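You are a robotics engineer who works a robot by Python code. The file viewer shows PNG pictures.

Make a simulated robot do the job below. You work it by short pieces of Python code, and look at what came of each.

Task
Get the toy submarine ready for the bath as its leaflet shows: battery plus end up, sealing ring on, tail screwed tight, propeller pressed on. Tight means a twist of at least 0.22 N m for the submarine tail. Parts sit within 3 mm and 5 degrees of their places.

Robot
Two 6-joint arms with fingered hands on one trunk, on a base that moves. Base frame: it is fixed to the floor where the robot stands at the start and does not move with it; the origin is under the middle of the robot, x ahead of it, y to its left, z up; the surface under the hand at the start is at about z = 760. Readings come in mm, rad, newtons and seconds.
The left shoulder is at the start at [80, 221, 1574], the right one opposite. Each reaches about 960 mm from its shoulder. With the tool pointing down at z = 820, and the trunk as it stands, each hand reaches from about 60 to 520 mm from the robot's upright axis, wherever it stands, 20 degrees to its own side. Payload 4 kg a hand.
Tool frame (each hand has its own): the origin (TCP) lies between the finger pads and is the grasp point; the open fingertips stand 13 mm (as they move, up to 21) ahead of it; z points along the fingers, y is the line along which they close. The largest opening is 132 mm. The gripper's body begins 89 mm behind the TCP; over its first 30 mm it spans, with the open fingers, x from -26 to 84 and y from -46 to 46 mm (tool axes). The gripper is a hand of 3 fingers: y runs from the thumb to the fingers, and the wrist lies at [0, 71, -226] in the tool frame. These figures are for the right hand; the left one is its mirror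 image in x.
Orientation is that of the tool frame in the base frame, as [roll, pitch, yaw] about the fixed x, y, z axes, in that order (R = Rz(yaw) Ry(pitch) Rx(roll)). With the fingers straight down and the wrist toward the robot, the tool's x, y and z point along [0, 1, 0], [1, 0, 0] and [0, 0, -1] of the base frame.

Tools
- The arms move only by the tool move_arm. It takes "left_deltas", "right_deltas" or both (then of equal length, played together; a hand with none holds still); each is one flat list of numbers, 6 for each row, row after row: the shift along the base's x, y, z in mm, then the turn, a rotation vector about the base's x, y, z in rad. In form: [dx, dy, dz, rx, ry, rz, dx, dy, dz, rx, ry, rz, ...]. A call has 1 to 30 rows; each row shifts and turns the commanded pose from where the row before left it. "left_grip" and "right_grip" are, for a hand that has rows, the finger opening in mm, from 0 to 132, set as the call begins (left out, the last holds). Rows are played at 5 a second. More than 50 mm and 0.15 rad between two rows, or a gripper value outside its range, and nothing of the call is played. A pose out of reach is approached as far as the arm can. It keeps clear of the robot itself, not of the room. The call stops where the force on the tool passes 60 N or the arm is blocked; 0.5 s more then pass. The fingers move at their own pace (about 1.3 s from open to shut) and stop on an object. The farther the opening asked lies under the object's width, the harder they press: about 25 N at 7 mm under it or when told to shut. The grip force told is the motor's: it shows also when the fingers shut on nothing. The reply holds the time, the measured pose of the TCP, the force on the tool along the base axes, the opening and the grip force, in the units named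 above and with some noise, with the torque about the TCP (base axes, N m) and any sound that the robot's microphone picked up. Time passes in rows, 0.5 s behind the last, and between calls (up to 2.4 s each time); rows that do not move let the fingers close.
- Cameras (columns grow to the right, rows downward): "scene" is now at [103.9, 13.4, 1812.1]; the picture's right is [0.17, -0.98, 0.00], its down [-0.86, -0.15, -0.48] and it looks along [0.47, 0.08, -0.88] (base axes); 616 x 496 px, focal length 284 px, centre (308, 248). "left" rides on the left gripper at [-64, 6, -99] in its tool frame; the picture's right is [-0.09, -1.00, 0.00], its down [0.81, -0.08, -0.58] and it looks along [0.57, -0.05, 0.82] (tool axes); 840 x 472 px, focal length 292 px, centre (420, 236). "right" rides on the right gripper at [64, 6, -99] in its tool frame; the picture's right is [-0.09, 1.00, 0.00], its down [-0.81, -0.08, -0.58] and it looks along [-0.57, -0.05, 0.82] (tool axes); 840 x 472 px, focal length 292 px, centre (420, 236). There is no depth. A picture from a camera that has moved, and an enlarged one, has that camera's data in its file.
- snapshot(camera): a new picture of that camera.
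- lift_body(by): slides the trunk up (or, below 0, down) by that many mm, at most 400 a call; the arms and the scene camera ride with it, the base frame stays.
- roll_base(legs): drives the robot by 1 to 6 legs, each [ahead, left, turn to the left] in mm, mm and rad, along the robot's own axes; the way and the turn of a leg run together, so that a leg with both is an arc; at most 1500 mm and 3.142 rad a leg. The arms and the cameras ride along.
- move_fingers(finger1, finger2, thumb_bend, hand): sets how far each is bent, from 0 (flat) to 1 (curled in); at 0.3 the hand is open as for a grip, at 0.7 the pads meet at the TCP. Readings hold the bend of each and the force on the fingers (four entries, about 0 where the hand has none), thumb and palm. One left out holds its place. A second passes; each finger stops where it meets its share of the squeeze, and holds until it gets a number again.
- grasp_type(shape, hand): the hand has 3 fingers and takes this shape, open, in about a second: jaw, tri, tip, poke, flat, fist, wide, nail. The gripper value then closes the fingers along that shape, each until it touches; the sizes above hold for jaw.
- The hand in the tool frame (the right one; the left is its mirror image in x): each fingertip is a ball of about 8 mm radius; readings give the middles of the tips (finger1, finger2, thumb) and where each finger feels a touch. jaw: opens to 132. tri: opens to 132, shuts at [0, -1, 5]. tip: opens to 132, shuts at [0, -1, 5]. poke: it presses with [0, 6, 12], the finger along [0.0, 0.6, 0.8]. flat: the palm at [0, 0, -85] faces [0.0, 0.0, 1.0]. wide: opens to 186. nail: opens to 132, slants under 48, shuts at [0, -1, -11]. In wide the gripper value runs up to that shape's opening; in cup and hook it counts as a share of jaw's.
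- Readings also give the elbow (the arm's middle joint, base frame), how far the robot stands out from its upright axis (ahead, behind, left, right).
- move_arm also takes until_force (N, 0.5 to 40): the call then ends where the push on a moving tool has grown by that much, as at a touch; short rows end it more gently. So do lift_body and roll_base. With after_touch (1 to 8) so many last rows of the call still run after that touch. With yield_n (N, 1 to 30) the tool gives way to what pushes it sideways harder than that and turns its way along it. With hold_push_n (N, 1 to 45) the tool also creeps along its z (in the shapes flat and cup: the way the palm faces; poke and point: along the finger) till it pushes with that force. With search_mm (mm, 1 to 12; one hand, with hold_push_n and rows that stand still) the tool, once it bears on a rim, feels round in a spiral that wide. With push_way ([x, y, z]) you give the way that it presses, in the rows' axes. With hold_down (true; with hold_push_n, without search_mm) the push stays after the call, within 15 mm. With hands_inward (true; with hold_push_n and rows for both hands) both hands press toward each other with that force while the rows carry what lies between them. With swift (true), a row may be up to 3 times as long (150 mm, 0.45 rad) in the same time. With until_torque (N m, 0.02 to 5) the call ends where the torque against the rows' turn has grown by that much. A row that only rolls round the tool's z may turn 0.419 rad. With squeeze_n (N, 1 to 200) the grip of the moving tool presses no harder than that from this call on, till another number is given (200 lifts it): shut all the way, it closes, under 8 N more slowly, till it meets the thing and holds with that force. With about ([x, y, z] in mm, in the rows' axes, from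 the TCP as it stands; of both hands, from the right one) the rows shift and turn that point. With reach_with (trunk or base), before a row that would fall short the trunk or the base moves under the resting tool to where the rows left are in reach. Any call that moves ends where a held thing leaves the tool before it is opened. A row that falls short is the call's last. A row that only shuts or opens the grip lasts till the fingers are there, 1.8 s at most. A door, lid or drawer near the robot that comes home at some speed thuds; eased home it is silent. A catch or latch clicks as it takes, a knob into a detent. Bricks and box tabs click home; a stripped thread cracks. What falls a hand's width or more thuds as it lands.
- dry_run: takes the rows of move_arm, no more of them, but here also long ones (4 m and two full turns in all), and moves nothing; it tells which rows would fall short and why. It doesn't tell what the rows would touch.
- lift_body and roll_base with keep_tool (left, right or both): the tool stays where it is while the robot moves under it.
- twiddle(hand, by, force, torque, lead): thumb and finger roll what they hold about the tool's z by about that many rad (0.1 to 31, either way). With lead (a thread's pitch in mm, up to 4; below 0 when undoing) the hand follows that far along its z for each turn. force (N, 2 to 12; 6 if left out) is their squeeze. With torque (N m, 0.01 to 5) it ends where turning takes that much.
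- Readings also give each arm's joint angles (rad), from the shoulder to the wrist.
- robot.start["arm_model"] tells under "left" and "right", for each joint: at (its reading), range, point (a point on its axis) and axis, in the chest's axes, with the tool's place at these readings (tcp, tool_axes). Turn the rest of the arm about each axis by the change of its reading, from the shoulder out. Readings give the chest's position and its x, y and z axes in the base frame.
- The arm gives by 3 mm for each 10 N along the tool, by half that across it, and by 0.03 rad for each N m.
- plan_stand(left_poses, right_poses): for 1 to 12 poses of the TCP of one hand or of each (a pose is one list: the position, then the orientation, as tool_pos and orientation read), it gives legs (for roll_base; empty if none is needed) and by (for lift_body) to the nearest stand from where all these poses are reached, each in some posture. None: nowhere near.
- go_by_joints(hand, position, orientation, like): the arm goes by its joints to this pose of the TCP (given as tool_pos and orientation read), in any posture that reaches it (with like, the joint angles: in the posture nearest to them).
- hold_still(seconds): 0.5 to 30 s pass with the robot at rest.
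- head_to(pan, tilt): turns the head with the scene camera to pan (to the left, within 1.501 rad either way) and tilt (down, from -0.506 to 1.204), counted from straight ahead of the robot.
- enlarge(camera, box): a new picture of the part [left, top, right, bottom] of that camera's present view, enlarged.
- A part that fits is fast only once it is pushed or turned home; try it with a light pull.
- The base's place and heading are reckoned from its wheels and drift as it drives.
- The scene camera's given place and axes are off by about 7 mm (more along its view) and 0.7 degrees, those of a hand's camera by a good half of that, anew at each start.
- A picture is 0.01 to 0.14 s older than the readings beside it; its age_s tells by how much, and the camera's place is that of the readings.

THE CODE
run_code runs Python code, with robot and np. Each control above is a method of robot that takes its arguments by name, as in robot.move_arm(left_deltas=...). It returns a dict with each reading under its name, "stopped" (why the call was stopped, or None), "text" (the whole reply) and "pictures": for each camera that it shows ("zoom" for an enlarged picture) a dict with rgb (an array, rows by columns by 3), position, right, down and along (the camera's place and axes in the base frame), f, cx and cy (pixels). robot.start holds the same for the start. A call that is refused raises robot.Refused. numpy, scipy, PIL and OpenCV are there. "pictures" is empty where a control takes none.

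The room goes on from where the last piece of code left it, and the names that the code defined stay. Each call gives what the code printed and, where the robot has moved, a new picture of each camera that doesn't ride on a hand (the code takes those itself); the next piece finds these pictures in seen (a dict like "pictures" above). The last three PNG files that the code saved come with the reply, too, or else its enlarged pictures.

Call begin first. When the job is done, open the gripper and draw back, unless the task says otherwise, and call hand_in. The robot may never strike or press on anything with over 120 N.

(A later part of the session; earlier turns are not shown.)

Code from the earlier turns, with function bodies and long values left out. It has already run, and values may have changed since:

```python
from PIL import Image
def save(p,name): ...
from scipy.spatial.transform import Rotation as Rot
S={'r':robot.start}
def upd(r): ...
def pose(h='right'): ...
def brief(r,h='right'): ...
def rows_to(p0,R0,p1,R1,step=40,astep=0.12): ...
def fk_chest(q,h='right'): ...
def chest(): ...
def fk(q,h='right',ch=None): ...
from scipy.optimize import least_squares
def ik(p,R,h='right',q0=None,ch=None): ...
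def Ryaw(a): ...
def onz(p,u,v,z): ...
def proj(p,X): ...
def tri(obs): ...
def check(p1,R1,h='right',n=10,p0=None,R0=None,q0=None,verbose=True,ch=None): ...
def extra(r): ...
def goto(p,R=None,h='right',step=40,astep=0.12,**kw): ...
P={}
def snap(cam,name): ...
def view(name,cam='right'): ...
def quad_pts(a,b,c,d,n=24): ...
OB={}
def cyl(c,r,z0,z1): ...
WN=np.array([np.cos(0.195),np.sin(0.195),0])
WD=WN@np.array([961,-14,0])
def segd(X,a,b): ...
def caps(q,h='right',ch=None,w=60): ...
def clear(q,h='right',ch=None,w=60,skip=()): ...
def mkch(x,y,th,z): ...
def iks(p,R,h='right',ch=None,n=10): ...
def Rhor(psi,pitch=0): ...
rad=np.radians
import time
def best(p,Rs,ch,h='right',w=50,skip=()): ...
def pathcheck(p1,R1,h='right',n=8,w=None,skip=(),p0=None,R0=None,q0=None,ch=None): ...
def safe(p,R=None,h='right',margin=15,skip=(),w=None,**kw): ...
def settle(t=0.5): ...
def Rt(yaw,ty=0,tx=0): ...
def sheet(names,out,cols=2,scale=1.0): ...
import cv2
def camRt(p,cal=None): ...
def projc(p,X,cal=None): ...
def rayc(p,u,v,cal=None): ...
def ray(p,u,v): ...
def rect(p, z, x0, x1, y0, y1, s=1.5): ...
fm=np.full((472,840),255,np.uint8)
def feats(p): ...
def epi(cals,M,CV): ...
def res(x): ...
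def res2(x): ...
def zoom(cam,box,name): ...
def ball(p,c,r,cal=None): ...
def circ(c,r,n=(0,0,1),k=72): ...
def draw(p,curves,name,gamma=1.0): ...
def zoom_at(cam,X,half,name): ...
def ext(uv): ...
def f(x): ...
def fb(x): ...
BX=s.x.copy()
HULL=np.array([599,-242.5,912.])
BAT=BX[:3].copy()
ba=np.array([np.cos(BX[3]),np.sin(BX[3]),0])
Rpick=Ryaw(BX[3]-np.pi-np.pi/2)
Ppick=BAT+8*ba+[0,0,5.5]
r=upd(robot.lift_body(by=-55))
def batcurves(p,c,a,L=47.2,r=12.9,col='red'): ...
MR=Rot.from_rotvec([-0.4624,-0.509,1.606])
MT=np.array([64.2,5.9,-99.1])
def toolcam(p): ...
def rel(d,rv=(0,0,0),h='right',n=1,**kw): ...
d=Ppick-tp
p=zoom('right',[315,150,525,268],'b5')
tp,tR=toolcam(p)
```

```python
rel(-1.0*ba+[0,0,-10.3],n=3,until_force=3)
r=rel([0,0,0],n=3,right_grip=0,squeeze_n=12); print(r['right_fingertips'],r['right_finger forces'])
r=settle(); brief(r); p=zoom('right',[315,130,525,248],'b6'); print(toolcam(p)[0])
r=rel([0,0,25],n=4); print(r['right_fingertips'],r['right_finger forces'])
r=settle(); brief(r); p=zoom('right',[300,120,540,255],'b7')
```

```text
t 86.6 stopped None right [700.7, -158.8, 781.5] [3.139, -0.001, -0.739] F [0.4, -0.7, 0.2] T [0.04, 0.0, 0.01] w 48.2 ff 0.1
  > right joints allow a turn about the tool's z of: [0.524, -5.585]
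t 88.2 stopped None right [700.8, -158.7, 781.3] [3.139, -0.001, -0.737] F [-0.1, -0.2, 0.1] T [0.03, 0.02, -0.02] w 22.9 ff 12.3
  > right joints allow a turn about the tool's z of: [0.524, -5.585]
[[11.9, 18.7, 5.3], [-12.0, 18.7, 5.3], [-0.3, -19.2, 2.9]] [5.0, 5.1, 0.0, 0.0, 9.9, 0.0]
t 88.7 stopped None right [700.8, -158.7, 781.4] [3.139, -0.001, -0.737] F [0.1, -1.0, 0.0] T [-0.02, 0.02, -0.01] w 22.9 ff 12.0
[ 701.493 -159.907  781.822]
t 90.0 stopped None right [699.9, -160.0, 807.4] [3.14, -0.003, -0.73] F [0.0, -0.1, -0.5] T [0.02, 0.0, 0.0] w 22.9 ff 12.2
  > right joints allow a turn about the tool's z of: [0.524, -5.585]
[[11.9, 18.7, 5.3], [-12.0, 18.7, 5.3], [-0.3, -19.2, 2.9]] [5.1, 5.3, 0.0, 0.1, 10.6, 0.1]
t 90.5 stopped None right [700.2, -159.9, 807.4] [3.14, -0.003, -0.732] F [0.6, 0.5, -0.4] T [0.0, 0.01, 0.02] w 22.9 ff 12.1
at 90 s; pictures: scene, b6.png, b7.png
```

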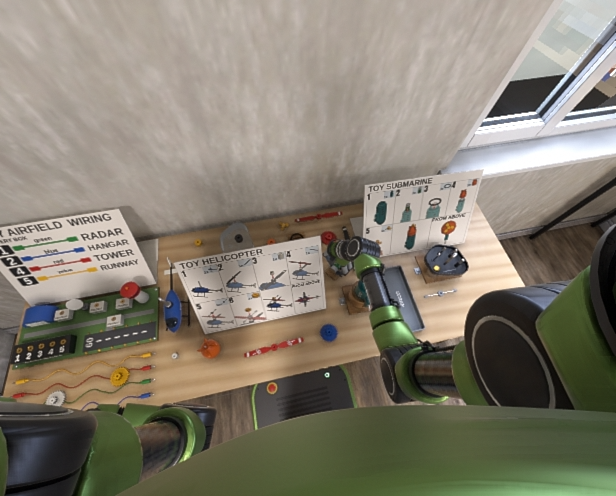

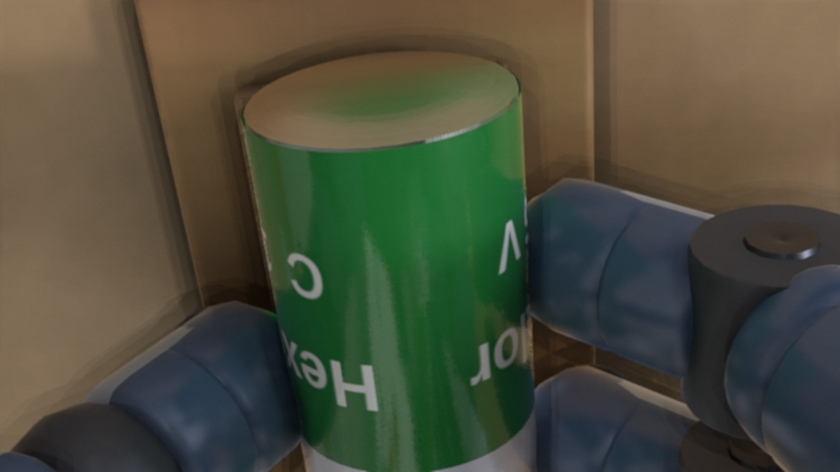

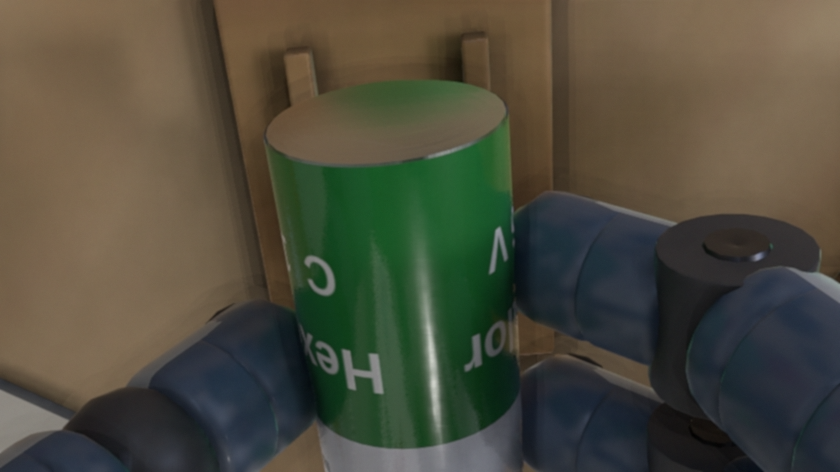

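```python
safe(Ppick+[0,0,170],Rpick,step=25)
safe([660,-230,990],Rpick,step=25)
Rins=Rhor(rad(95))
r=safe(HULL+[0,0,80],Rins,step=25,astep=0.1); print(r['right_fingertips'],r['right_finger forces'],r['right_joint angles'])
settle(); view('v'); p=zoom('right',[300,120,540,300],'b8')
```

```text
t 92.2 stopped None right [700.4, -157.3, 952.1] [3.139, -0.003, -0.739] F [0.3, 0.1, 0.3] T [0.02, -0.02, -0.01] w 22.9 ff 12.5
  > right joints allow a turn about the tool's z of: [0.349, -1.222]
t 93.5 stopped None right [659.3, -230.8, 991.0] [-3.137, 0.002, -0.731] F [-0.4, 0.3, -0.3] T [0.01, 0.0, 0.0] w 22.9 ff 11.9
  > right joints allow a turn about the tool's z of: [0.524, -0.873]
t 97.6 stopped None right [601.2, -242.1, 991.0] [3.096, 1.567, -1.529] F [-0.4, -0.7, -0.5] T [0.01, -0.01, -0.04] w 22.9 ff 11.9
  > right joints allow a turn about the tool's z of: [0.175, -0.698]
[[11.7, 18.1, 4.8], [-12.0, 18.7, 5.3], [0.2, -19.3, 3.7]] [5.2, 5.3, 0.0, 0.0, 10.6, 0.1] [0.956, -0.075, 0.0, 1.304, 1.518, -1.71, 2.798]
at 98 s; pictures: scene, v.png, b8.png
```

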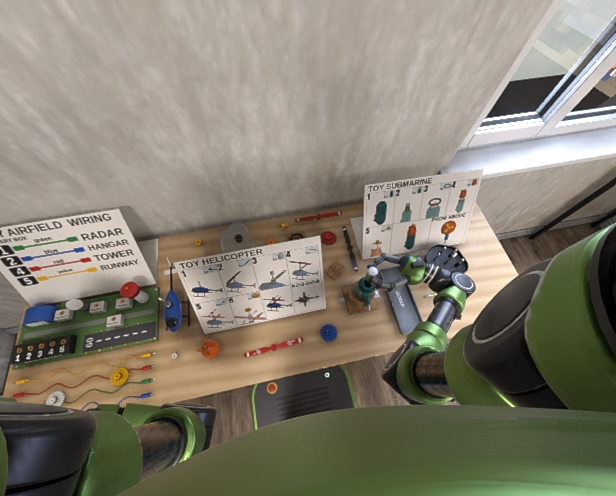

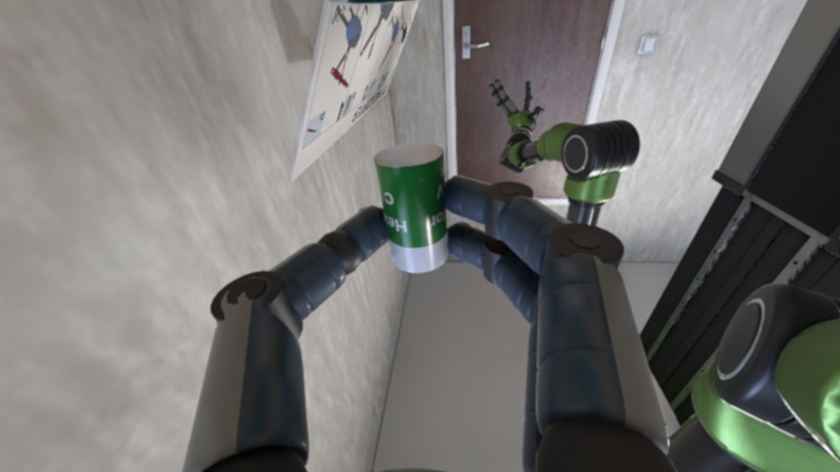

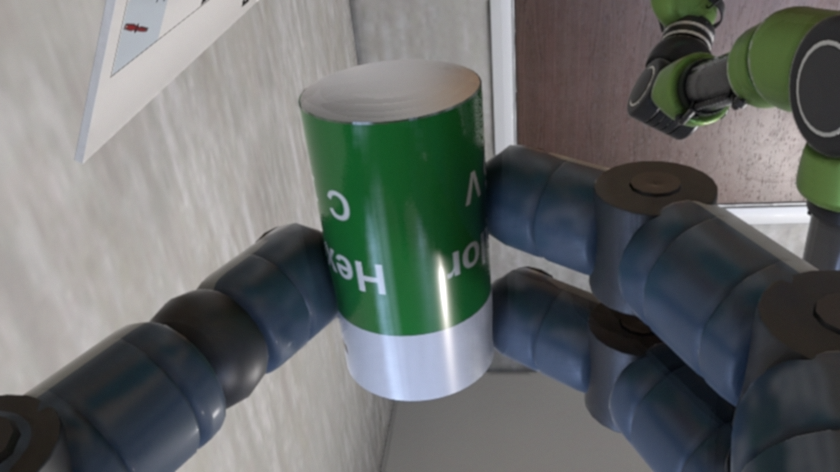

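```python
def fitbat(p,o0,o1,r=12.85,L=47.2):
    tp,tR=toolcam(p)
    def f(x):
        a=Rot.from_rotvec([0,x[3],x[4]]).apply([1,0,0]); c0=x[:3]; c1=c0-L*a; out=[]
        for c,o in((c0,o0),(c1,o1)):
            e=ext(projc(p,circ(tp+tR.apply(c),r,tR.apply(a),200))); out+=[e[k]-o[k] for k in o]
        return np.array(out)
    s=least_squares(f,[31,0,5,0,0]); print(s.x,s.fun.round(1)); return s.x
xb=fitbat(P['b8'],dict(l=299,r=482,t=59,b=123),dict(l=347,r=494,b=401))
xb7=fitbat(P['b7'],dict(l=265,r=509,t=80,b=166),dict())
tp,tR=toolcam(P['b8']); print(tp,tR.as_matrix(),pose()[0])
bot=tp+tR.apply(xb[:3]); print('bottom',bot)
```

```text
[30.441 -0.567  6.909 -0.014  0.001] [ 0.1 -0.1 -0.1 -0.   0.2 -0.3  0.1]
[30.829  0.123  4.956 -0.069 -0.108] [-0.  0. -0. -0.]
[ 600.432 -242.979  989.315] [[-0.004 -0.996 -0.09 ]
 [-0.003 -0.09   0.996]
 [-1.     0.004 -0.003]] [ 601.2 -242.1  990.9]
bottom [ 600.269 -236.138  958.853]
at 98 s; pictures: none, as the robot has not moved
```

```python
bt=np.array([30.5,-0.5,6.2])
d=HULL+[0,0,6]-(tp+tR.apply(bt)); print(d)
rel(d,n=5,until_force=3); settle()
p=zoom('right',[290,40,530,200],'i1'); tp,tR=toolcam(p); print(tp+tR.apply(bt),pose()[0]+pose()[1].apply(bt))
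def hullcurves(p,H,col='red'):
    return [(projc(p,circ(H,14.2)),col),(projc(p,circ(H-[0,0,2],20.1)),col),(projc(p,circ(H-[0,0,15.2],27.5)),col)]
draw(p,hullcurves(p,HULL)+[(projc(p,circ(tp+tR.apply(xb[:3]),12.85)),'lime')],'a')
sp=zoom_at('scene',HULL+[0,0,10],30,'b')
```

```text
[ -1.266  -5.65  -40.797]
t 100.2 stopped None right [599.7, -248.6, 951.2] [3.096, 1.567, -1.531] F [-0.6, -0.2, 0.2] T [0.02, -0.05, 0.0] w 23.0 ff 11.3
  > right joints allow a turn about the tool's z of: [0.349, -0.524]
[ 600.875 -242.144  919.779] [ 599.435 -242.56   920.784]
at 101 s; pictures: scene, i1.png, a.png, b.png
```

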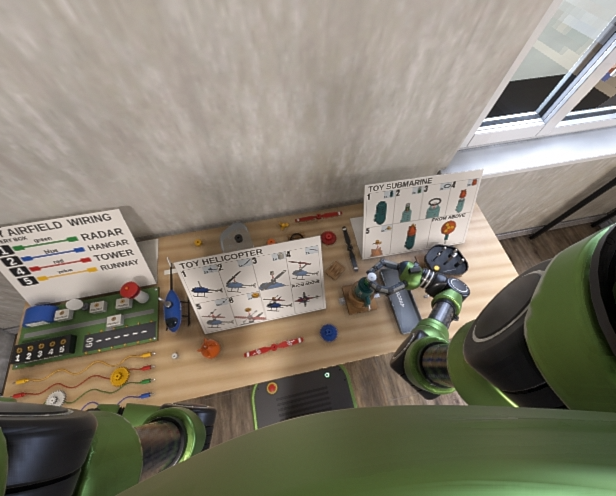

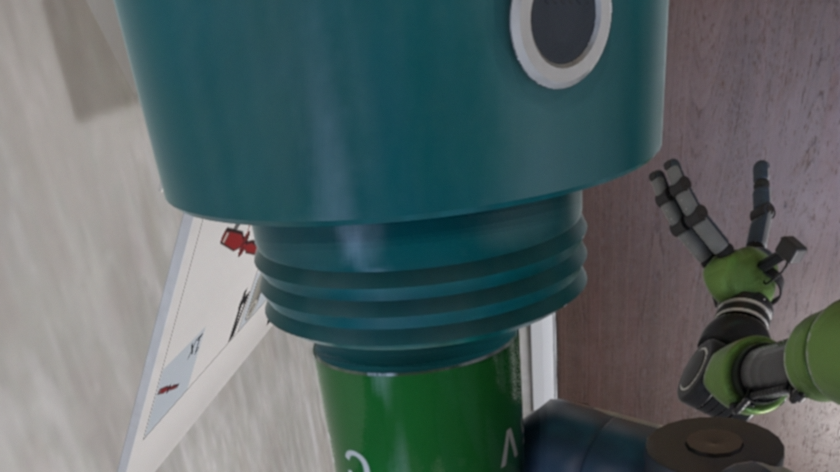

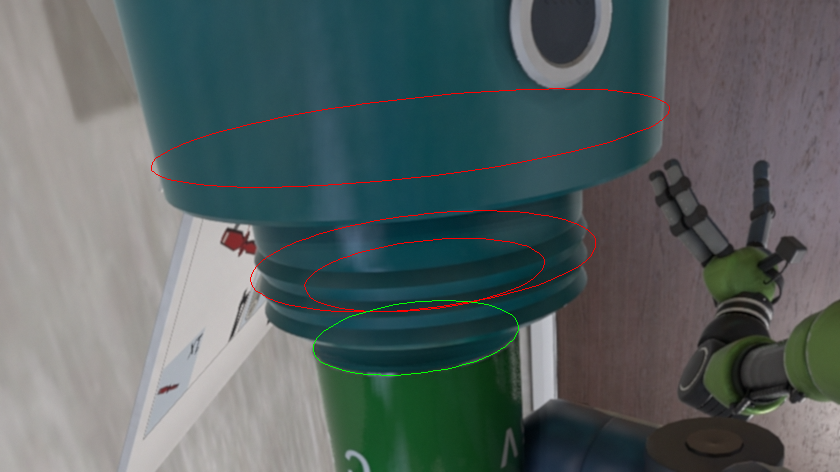

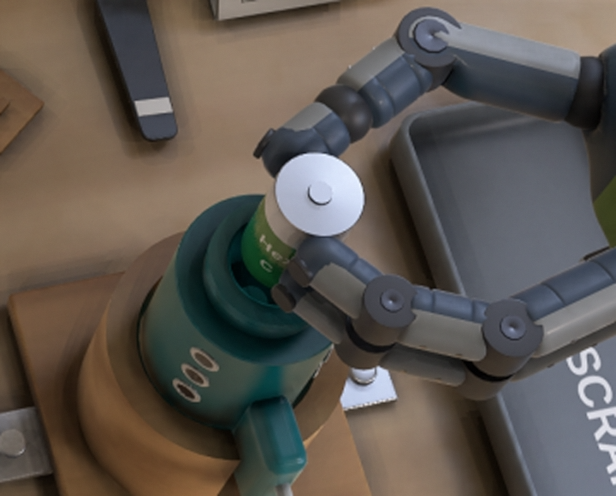

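```python
sp=zoom_at('scene',HULL+[0,0,10],18,'s1')
a=np.asarray(sp['rgb']).astype(float); Image.fromarray((255*(a/255)**0.65).astype(np.uint8)).resize((1232,992),Image.BICUBIC).save('b.png')
p=P['i1']
def sil(p,c,r,axis=(0,0,1)):
    # the two silhouette points of a cylinder at the section through c
    R,t=camRt(p); a=np.array(axis,float); v=t-c; v-=a*(v@a); D=np.linalg.norm(v); v/=D; s_=np.cross(v,a); ca=r/D
    uv=projc(p,[c+r*(ca*v+k*np.sqrt(1-ca*ca)*s_) for k in(-1,1)]); return uv[np.argsort(uv[:,0])]
def cdist(uv,pts):
    # signed distance of points to a closed curve
    c=uv.astype(np.float32).reshape(-1,1,2); return [cv2.pointPolygonTest(c,(float(x),float(y)),True) for x,y in pts]
def ldist(a,b,pts):
    d=(b-a)/np.linalg.norm(b-a); return [float(d[0]*(y-a[1])-d[1]*(x-a[0])) for x,y in pts]
for rr in (27.0,27.5):
    def f(x):
        a0=sil(p,x,rr); a1=sil(p,x-[0,0,20],rr)
        return np.array(cdist(projc(p,circ(x,rr,k=300)),[(200,217),(300,226),(400,221),(500,207),(600,184)])+ldist(a0[0],a1[0],[(115,0),(161,188)])+ldist(a0[1],a1[1],[(668,0),(663,140)]))
    s=least_squares(f,[599,-242,901],diff_step=1e-4); print(rr,s.x,s.fun.round(1))
print('batt',tp+tR.apply(xb[:3]))
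```

```text
27.0 [ 598.997 -241.956  900.173] [ 2.1  0.1 -0.7 -0.3 -0.9  1.4 -2.2 -0.7  0.5]
27.5 [ 598.937 -240.008  900.492] [ 2.1  0.1 -0.7 -0.3 -0.9  1.4 -2.2 -0.7  0.5]
batt [ 600.879 -241.432  919.835]
at 101 s; pictures: s1.png, b.png
```

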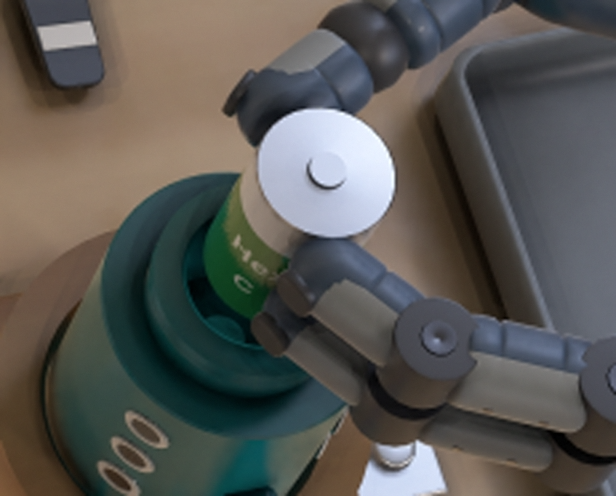

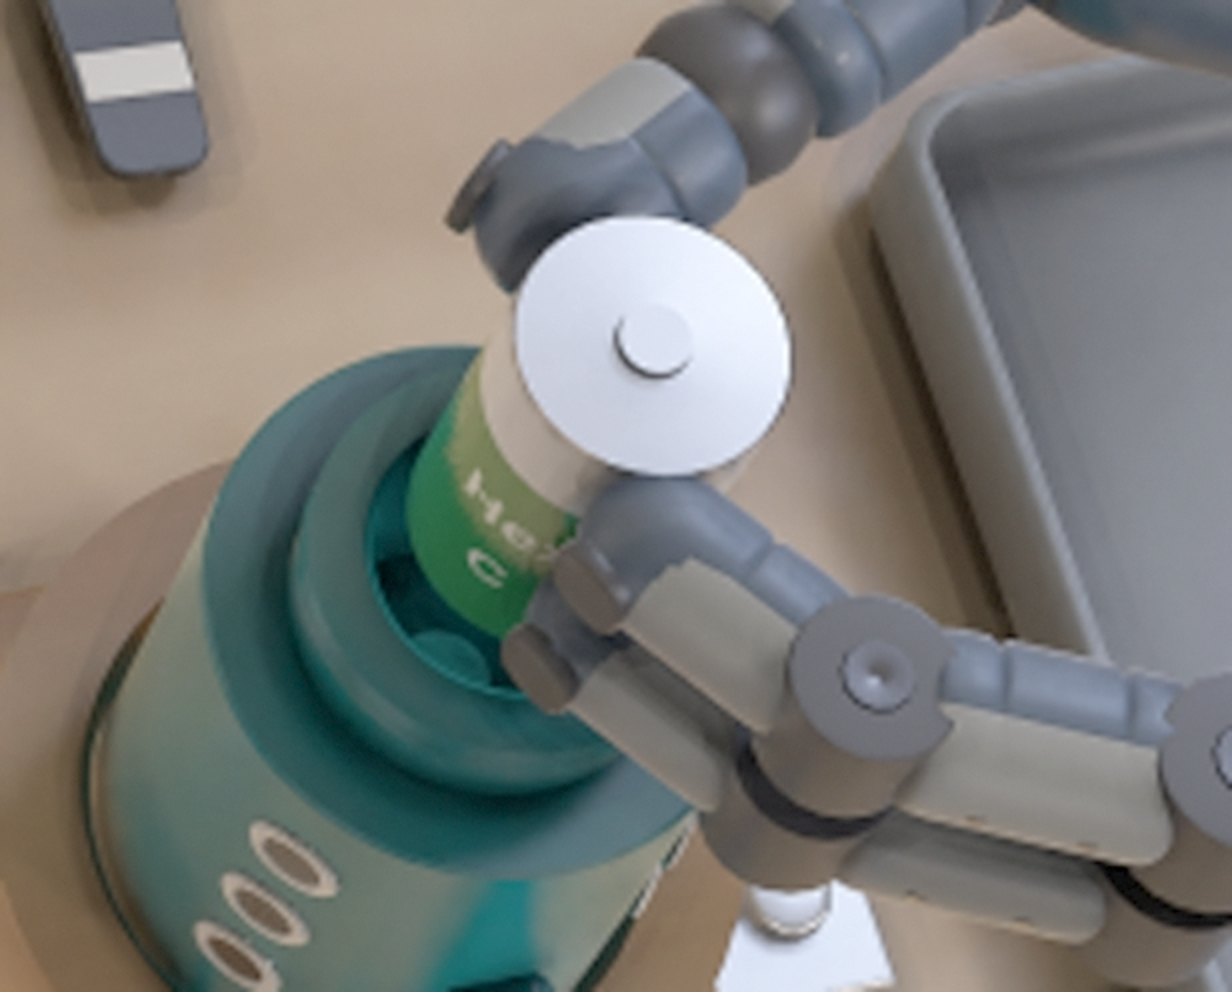

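```python
def fitc(p,pts,z,r=None,r0=15,x0=None):
    if x0 is None:
        m=np.mean(pts,0); x0=onz(p,m[0],m[1],z)[:2]
    def f(x):
        rr=r if r else x[2]
        return np.array([np.linalg.norm(onz(p,u,v,z)[:2]-x[:2])-rr for u,v in pts])
    s=least_squares(f,np.r_[x0,r0] if r is None else x0); return s.x,np.abs(s.fun).max().round(2)
h=lambda l:[(u/2,v/2) for u,v in l]
print('shoulder',fitc(sp,h([(203,575),(230,465),(330,372),(450,345),(240,720),(330,820),(500,875),(620,850)]),900.3,r0=27))
print('bore',fitc(sp,h([(365,540),(375,490),(410,443),(385,615),(440,672),(505,693)]),914.5,r=14.0,x0=[599,-242]))
print('btop',fitc(sp,h([(515,330),(640,215),(791,355),(665,475)]),967,r0=13))
print('bbot',fitc(sp,h([(407,510),(420,575),(460,618),(500,637)]),919.8,r=12.9,x0=[599,-242]))
```

```text
shoulder (array([ 597.047, -232.779,   27.612]), np.float64(0.21))
bore (array([ 597.162, -232.737]), np.float64(0.34))
btop (array([ 598.795, -236.566,   12.765]), np.float64(0.07))
bbot (array([ 598.657, -234.927]), np.float64(0.25))
at 101 s; pictures: none, as the robot has not moved
```

```python
rel([-1.7,1.9,0],[-0.018,0,0],n=2,about=[float(x) for x in tR.apply(bt)]); settle()
r=rel([0,0,-10],n=8,until_force=2); r=settle(); brief(r); print(r['right_finger forces'])
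p=zoom('right',[290,60,530,220],'i2'); sp=zoom_at('scene',HULL+[0,0,10],22,'s1')
```

```text
t 101.7 stopped None right [599.0, -246.6, 950.3] [2.873, 1.556, -1.75] F [-0.3, -0.2, -0.2] T [-0.01, 0.01, -0.02] w 23.0 ff 11.6
  > right joints allow a turn about the tool's z of: [0.349, -0.698]
t 104.1 stopped None right [597.4, -245.3, 941.1] [2.873, 1.556, -1.75] F [-0.1, 0.6, -0.5] T [-0.01, 0.0, 0.0] w 23.0 ff 11.9
  > right joints allow a turn about the tool's z of: [0.349, -0.524]
t 104.6 stopped None right [597.4, -245.3, 941.0] [2.873, 1.556, -1.75] F [-0.4, 1.0, -0.7] T [0.02, 0.03, -0.01] w 23.0 ff 12.2
[5.3, 5.4, 0.1, 0.0, 10.7, 0.1]
at 105 s; pictures: scene, i2.png, s1.png
```

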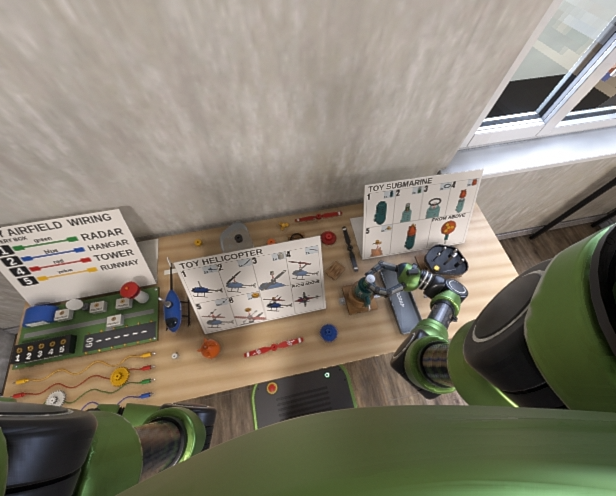

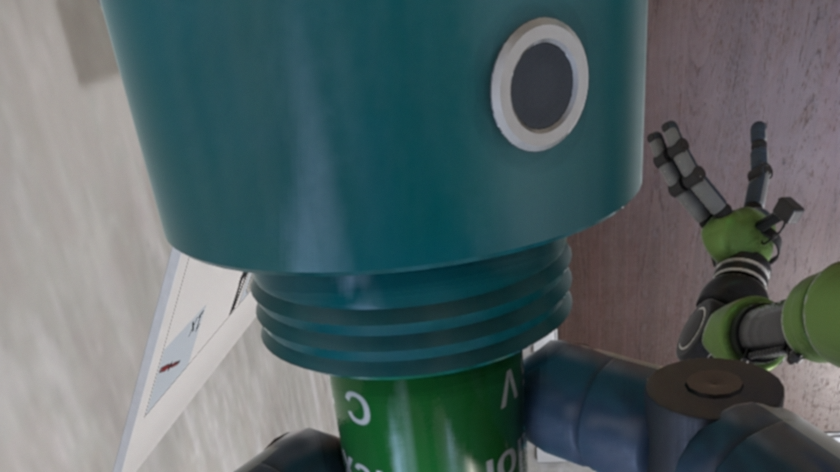

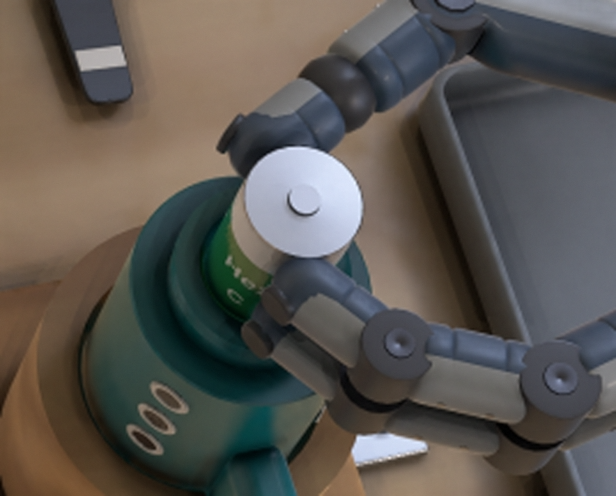

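```python
r=rel([0,0,-5],n=5,until_force=2); r=settle(); brief(r); print(r['right_finger forces'])
zoom('right',[290,60,530,220],'i3')
r=rel([0,0,0],n=4,squeeze_n=1); print(r['right_finger forces'])
r=rel([0,0,0],n=3,right_grip=40); r=settle(); extra(r)
p=zoom('right',[290,80,530,260],'i4'); sp=zoom_at('scene',HULL+[0,0,10],22,'s1')
```

```text
t 106.2 stopped None right [597.6, -244.7, 935.5] [2.873, 1.556, -1.75] F [-0.1, 1.4, -0.4] T [0.0, 0.02, 0.01] w 23.0 ff 11.8
  > right joints allow a turn about the tool's z of: [0.349, -0.524]
t 106.7 stopped None right [597.6, -244.6, 935.4] [2.873, 1.556, -1.75] F [1.3, 0.3, -1.2] T [0.02, -0.02, 0.02] w 23.0 ff 12.2
[5.4, 5.4, 0.0, 0.1, 10.6, 0.0]
t 107.7 stopped None right [597.6, -244.6, 935.4] [2.873, 1.556, -1.75] F [-0.5, -0.4, -0.1] T [0.01, -0.01, -0.02] w 22.7 ff 0.8
  > right joints allow a turn about the tool's z of: [0.349, -0.524]
[1.0, 1.1, 0.0, 0.0, 2.0, 0.1]
t 109.3 stopped None right [597.6, -244.6, 935.5] [2.873, 1.556, -1.75] F [0.4, 0.3, -0.2] T [0.0, -0.01, 0.01] w 39.8 ff 0.1
  > right joints allow a turn about the tool's z of: [0.349, -0.524]
at 110 s; pictures: scene, i3.png, i4.png, s1.png
```

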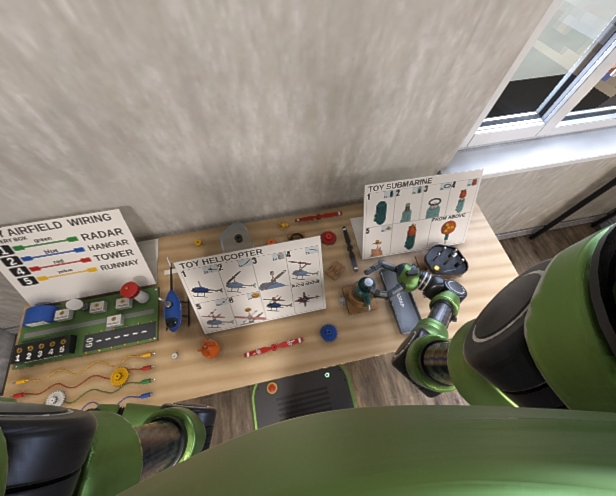

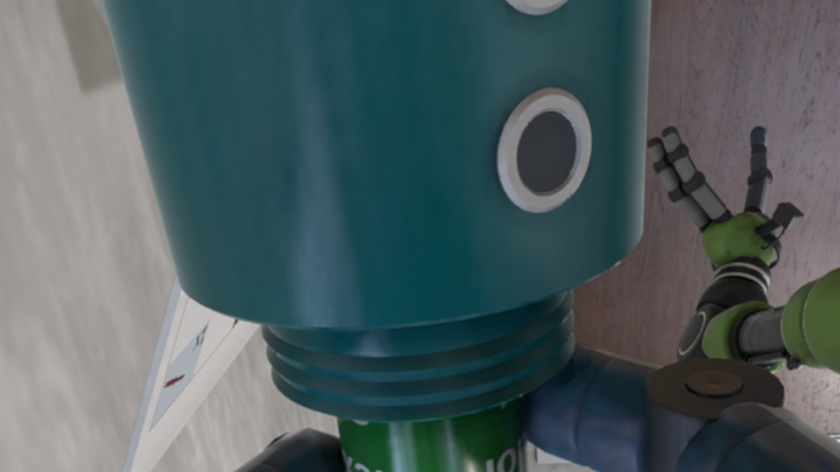

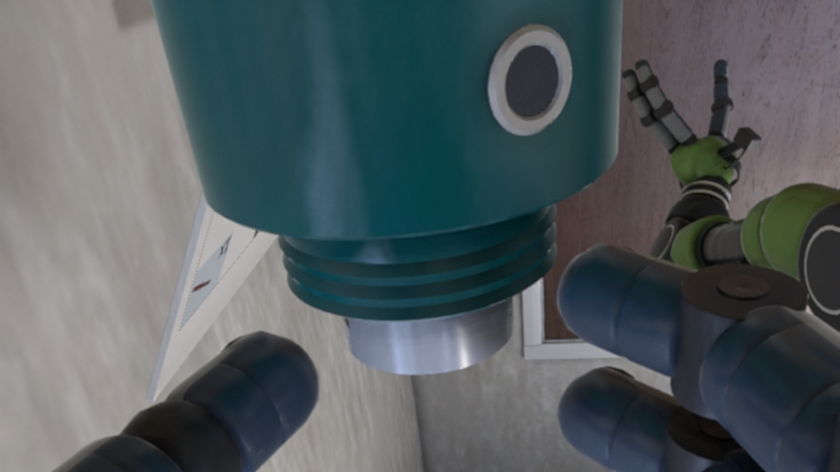

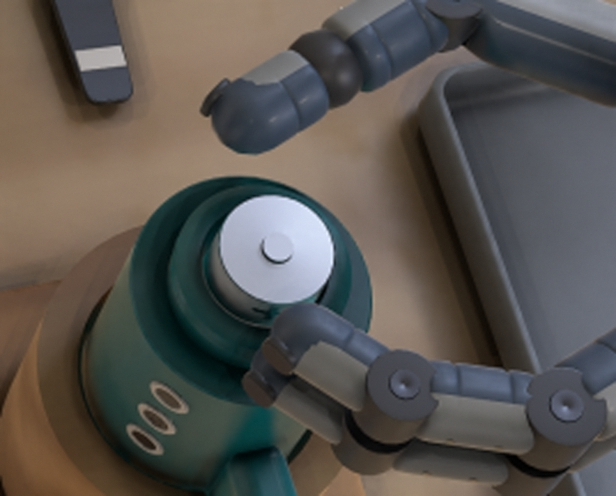

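```python
rel([0,0,60],n=4,squeeze_n=200)
safe([660,-230,1010],Rpick,step=30)
safe([760,-150,1060],Rt(-80,25)); settle()
RING=np.array([835,-21,772.]); PROP=np.array([890,45,768.])
zoom_at('right',RING,60,'r1'); zoom_at('right',PROP,60,'p1'); view('v1')
safe([800,-130,1040],Rt(-110,15)); settle()
zoom_at('right',RING,60,'r2'); zoom_at('right',PROP,60,'p2'); view('v2')
sheet(['r1','p1','r2','p2','v1','v2'],'a')
```

```text
t 111.1 stopped None right [597.0, -244.8, 997.0] [2.885, 1.552, -1.738] F [0.8, 0.4, -0.1] T [0.0, 0.02, 0.02] w 39.8 ff 0.0
  > right joints allow a turn about the tool's z of: [0.175, -0.698]
t 114.6 stopped None right [661.1, -229.9, 1010.2] [3.137, 0.004, -0.735] F [-0.6, 0.1, -0.2] T [0.01, 0.02, -0.02] w 39.8 ff 0.1
  > right joints allow a turn about the tool's z of: [0.524, -0.698]
t 116.8 stopped None right [760.3, -148.8, 1057.8] [-3.139, -0.437, 0.18] F [-0.2, -0.4, 0.5] T [0.0, -0.04, 0.02] w 39.8 ff 0.1
  > right joints allow a turn about the tool's z of: [1.396, -0.524]
t 118.7 stopped None right [800.8, -128.6, 1040.9] [3.142, -0.259, -0.351] F [0.0, 0.1, -0.2] T [0.0, 0.03, -0.02] w 39.8 ff 0.1
  > right joints allow a turn about the tool's z of: [0.698, -0.873]
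at 119 s; pictures: scene, p2.png, v2.png, a.png
```

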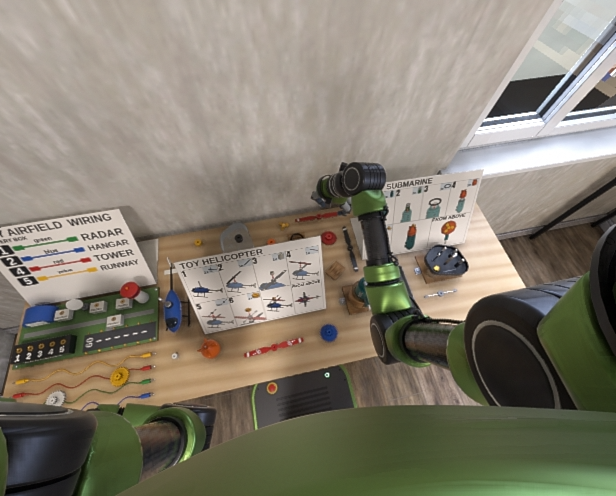

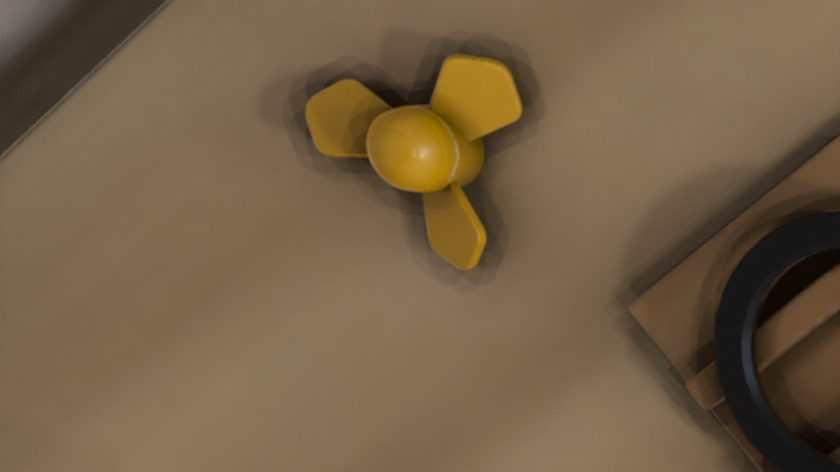

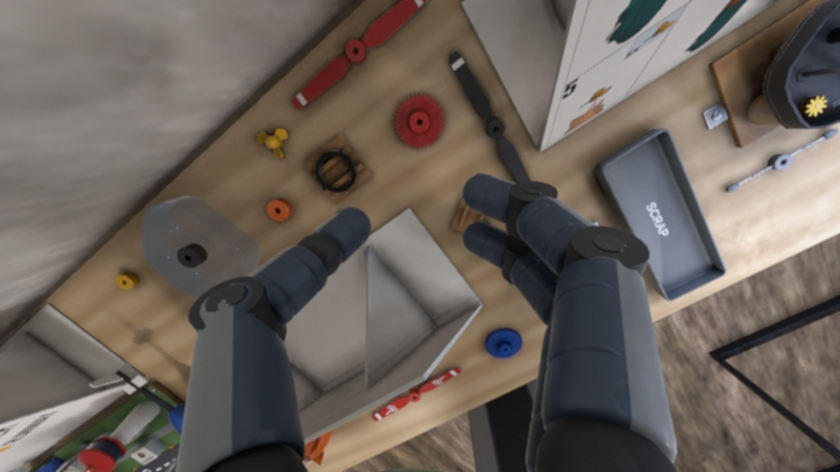

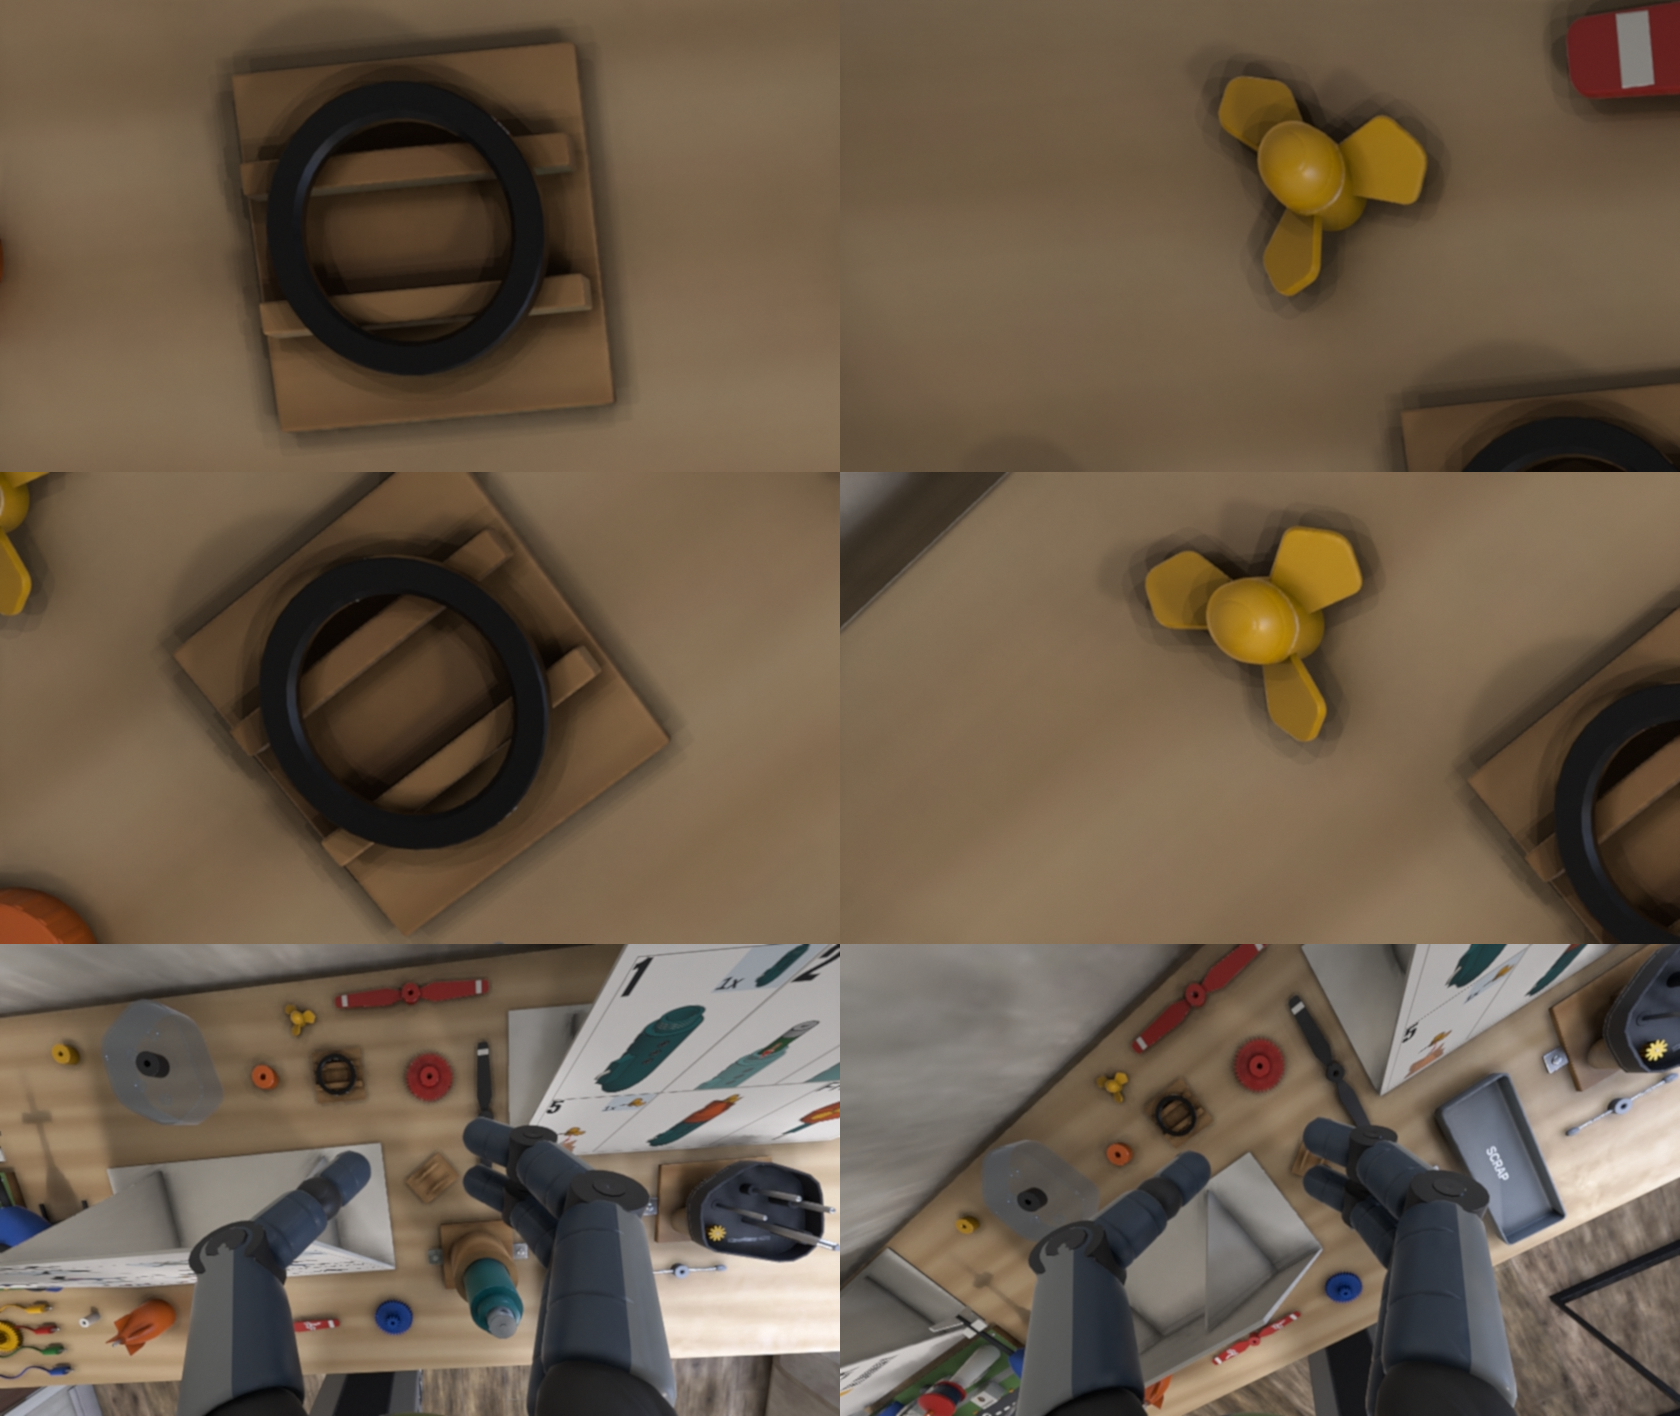

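```python
def planewarp(p,d,th=0.195,s=1.0,yr=(-150,250),zr=(790,960)):
    n=np.array([np.cos(th),np.sin(th),0]); t=np.array([-np.sin(th),np.cos(th),0])
    Y,Zz=np.meshgrid(np.arange(*yr,1/s),np.arange(*zr,1/s))
    X=d*n+Y.reshape(-1,1)*t+Zz.reshape(-1,1)*np.array([0,0,1.])
    uv=projc(p,X)-.5; mu=uv[:,0].reshape(Y.shape).astype(np.float32); mv=uv[:,1].reshape(Y.shape).astype(np.float32)
    g=cv2.cvtColor(np.asarray(p['rgb']).astype(np.uint8),cv2.COLOR_RGB2GRAY).astype(np.float32)
    im=cv2.remap(g,mu,mv,cv2.INTER_LINEAR); m=cv2.erode(cv2.remap(fm,mu,mv,cv2.INTER_NEAREST),np.ones((31,31)))>0
    return cv2.GaussianBlur(im,(0,0),2)-cv2.GaussianBlur(im,(0,0),8),m
print('WD',WD)
for a,b in [('v2','c4'),('v2','c5'),('v2','c2'),('c4','c5'),('v2','c0')]:
    out=[]
    for d in range(925,1010,3):
        A,ma=planewarp(P[a],d,yr=(-300,100)); B,mb=planewarp(P[b],d,yr=(-300,100)); m=ma&mb
        out.append((np.corrcoef(A[m],B[m])[0,1] if m.sum()>2000 else 0,d))
    print(a,b,[(round(float(c),2),d) for c,d in sorted(out,reverse=True)[:3]])
e1=onz(P['v2'],50,302,760); e2=onz(P['p2'],0,158,760); e3=onz(P['p2'],172,0,760); e4=onz(P['v1'],560,8,760)
print('edge',[round(float(WN@e),1) for e in(e1,e2,e3,e4)])
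print('plate',tri([(P['r1'],232,75),(P['r2'],173,186)]),tri([(P['r1'],614,403),(P['r2'],670,268)]),tri([(P['r1'],281,431),(P['r2'],406,463)]))
print('prop',tri([(P['p1'],455,158),(P['p2'],402,143)]))
q=S['r']['right_joint angles']; pp,RR,pts=fk(q); off=pose()[0]-pp
sp=zoom_at('scene',pts[5],45,'s1')
c,A=chest()
draw(sp,[(ball(sp,pts[5]+off,35),'red'),(ball(sp,pts[5]+off,52),'lime'),(projc(sp,[pts[3]+off,pts[4]+off,pts[5]+off,pts[6]+off,pp+off]),'yellow')],'a')
```

```text
WD 940.0740789476698
v2 c4 [(0.85, 952), (0.76, 949), (0.68, 934)]
v2 c5 [(0.82, 958), (0.78, 961), (0.68, 955)]
v2 c2 [(0.83, 961), (0.8, 964), (0.79, 958)]
c4 c5 [(0.88, 943), (0.87, 946), (0.87, 940)]
v2 c0 [(0.76, 958), (0.75, 961), (0.71, 955)]
edge [937.6, 940.4, 939.7, 933.4]
plate (array([862.299,  19.373, 764.092]), [0.19, 0.19]) (array([808.942, -56.418, 755.16 ]), [0.06, 0.06]) (array([796.968,  10.242, 756.304]), [0.14, 0.14])
prop (array([905.716,  41.252, 763.238]), [0.06, 0.06])
at 119 s; pictures: s1.png, a.png
```

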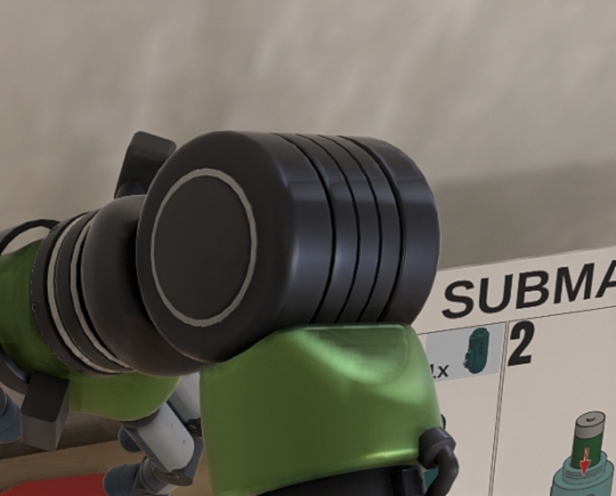

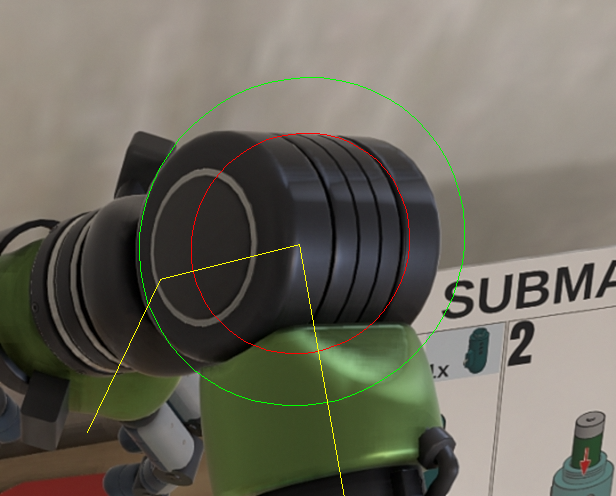

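```python
WD=955.
print('heli top right',tri([(P['c4'],54,348),(P['tmp_right'],0,0)]) if False else '')
def caps(q,h='right',ch=None,w=60):
    p,R,pts=fk(q,h,ch); sx=1 if h=='right' else -1
    T=lambda x,y,z:p+R@np.array([sx*x,y,z])
    o=w/2+8; k=min(o+28,76)
    return {'upper':(pts[1],pts[3],62),'fore0':(pts[3],pts[4],55),'fore':(pts[4],pts[5],42),'wj':(pts[5],pts[5],49),'wrist':(pts[5],T(0,0,-150),42),'body':(T(0,0,-150),T(0,0,-100),46),
      'cam':(T(64,6,-99),T(64,6,-125),24),
      'f1':(T(12,o,5),T(12,k,-35),12),'f2':(T(-12,o,5),T(-12,k,-35),12),'th':(T(0,-o,5),T(0,-k-2,-35),12),
      'f1b':(T(12,35,-95),T(12,k,-35),15),'f2b':(T(-12,35,-95),T(-12,k,-35),15),'thb':(T(0,-35,-95),T(0,-k-2,-35),15)}
def clear(q,h='right',ch=None,w=60,skip=()):
    res=[]
    for k,(a,b,r) in caps(q,h,ch,w).items():
        for n,X in OB.items():
            if n in skip: continue
            res.append((segd(X,a,b)-r,k,n))
        res.append((WD-max(WN@a,WN@b)-r,k,'wall'))
        if k not in('f1','f2','th','f1b','f2b','thb'): res.append((min(a[2],b[2])-760-r,k,'table'))
    res.sort(); return [(round(float(d)),k,n) for d,k,n in res[:2]]
OB['hull']=np.vstack([cyl((599,-242),28,760,900),cyl((599,-242),15,900,928)])
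OB['gearbox']=np.vstack([cyl((725,-540),80,760,845),cyl((735,-520),50,845,900)])
t0=time.time()
for (x,y,th) in [(197,-52,0.196),(240,-100,0.196),(240,-140,0.196),(240,-100,0.4),(240,-140,0.4),(240,-140,0.7)]:
  for z in (1360,1400,1440,1480):
    ch=mkch(x-4,y,th,z); out=[]
    for a in (-12,0,12):
        q,e=ik(np.array([835,-21,779.]),Ryaw(rad(a)),'right',np.array([0,.6,0,.7,0.2,-1.8,0.3]),ch)
        if e<1: out.append((a,q[[1,3,5]].round(2).tolist(),clear(q,'right',ch,70)[0]))
    print((x,y,th,z),out)
print(time.time()-t0)
```

```text
heli top right 
(197, -52, 0.196, 1360) []
(197, -52, 0.196, 1400) []
(197, -52, 0.196, 1440) []
(197, -52, 0.196, 1480) []
(240, -100, 0.196, 1360) [(-12, [0.74, 0.63, -1.92], (11, 'fore', 'heli')), (0, [0.79, 0.53, -1.95], (11, 'fore0', 'heli')), (12, [0.84, 0.43, -1.95], (13, 'fore0', 'heli'))]
(240, -100, 0.196, 1400) []
(240, -100, 0.196, 1440) []
(240, -100, 0.196, 1480) []
(240, -140, 0.196, 1360) [(-12, [0.95, 0.21, -1.71], (26, 'wj', 'wall'))]
(240, -140, 0.196, 1400) []
(240, -140, 0.196, 1440) []
(240, -140, 0.196, 1480) []
(240, -100, 0.4, 1360) []
(240, -100, 0.4, 1400) [(-12, [0.56, 0.83, -1.95], (7, 'fore', 'heli')), (0, [0.6, 0.77, -1.99], (3, 'fore0', 'heli'))]
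(240, -100, 0.4, 1440) [(-12, [0.65, 0.55, -1.77], (26, 'wj', 'wall')), (0, [0.71, 0.42, -1.77], (21, 'wj', 'wall')), (12, [0.82, 0.21, -1.71], (20, 'wj', 'wall'))]
(240, -100, 0.4, 1480) []
(240, -140, 0.4, 1360) [(-12, [0.59, 0.89, -2.0], (12, 'fore', 'heli'))]
(240, -140, 0.4, 1400) [(-12, [0.65, 0.67, -1.86], (24, 'fore', 'heli')), (0, [0.7, 0.58, -1.89], (21, 'wj', 'wall')), (12, [0.75, 0.49, -1.9], (20, 'wj', 'wall'))]
(240, -140, 0.4, 1440) []
(240, -140, 0.4, 1480) []
(240, -140, 0.7, 1360) []
(240, -140, 0.7, 1400) []
(240, -140, 0.7, 1440) [(-12, [0.42, 0.93, -1.91], (12, 'fore', 'heli')), (0, [0.45, 0.88, -1.96], (8, 'fore0', 'heli')), (12, [0.48, 0.84, -1.99], (4, 'fore0', 'heli'))]
(240, -140, 0.7, 1480) [(-12, [0.5, 0.68, -1.75], (26, 'wj', 'wall')), (0, [0.54, 0.6, -1.78], (21, 'wj', 'wall')), (12, [0.58, 0.54, -1.79], (20, 'wj', 'wall'))]
5.836778879165649
at 119 s; pictures: none, as the robot has not moved
```

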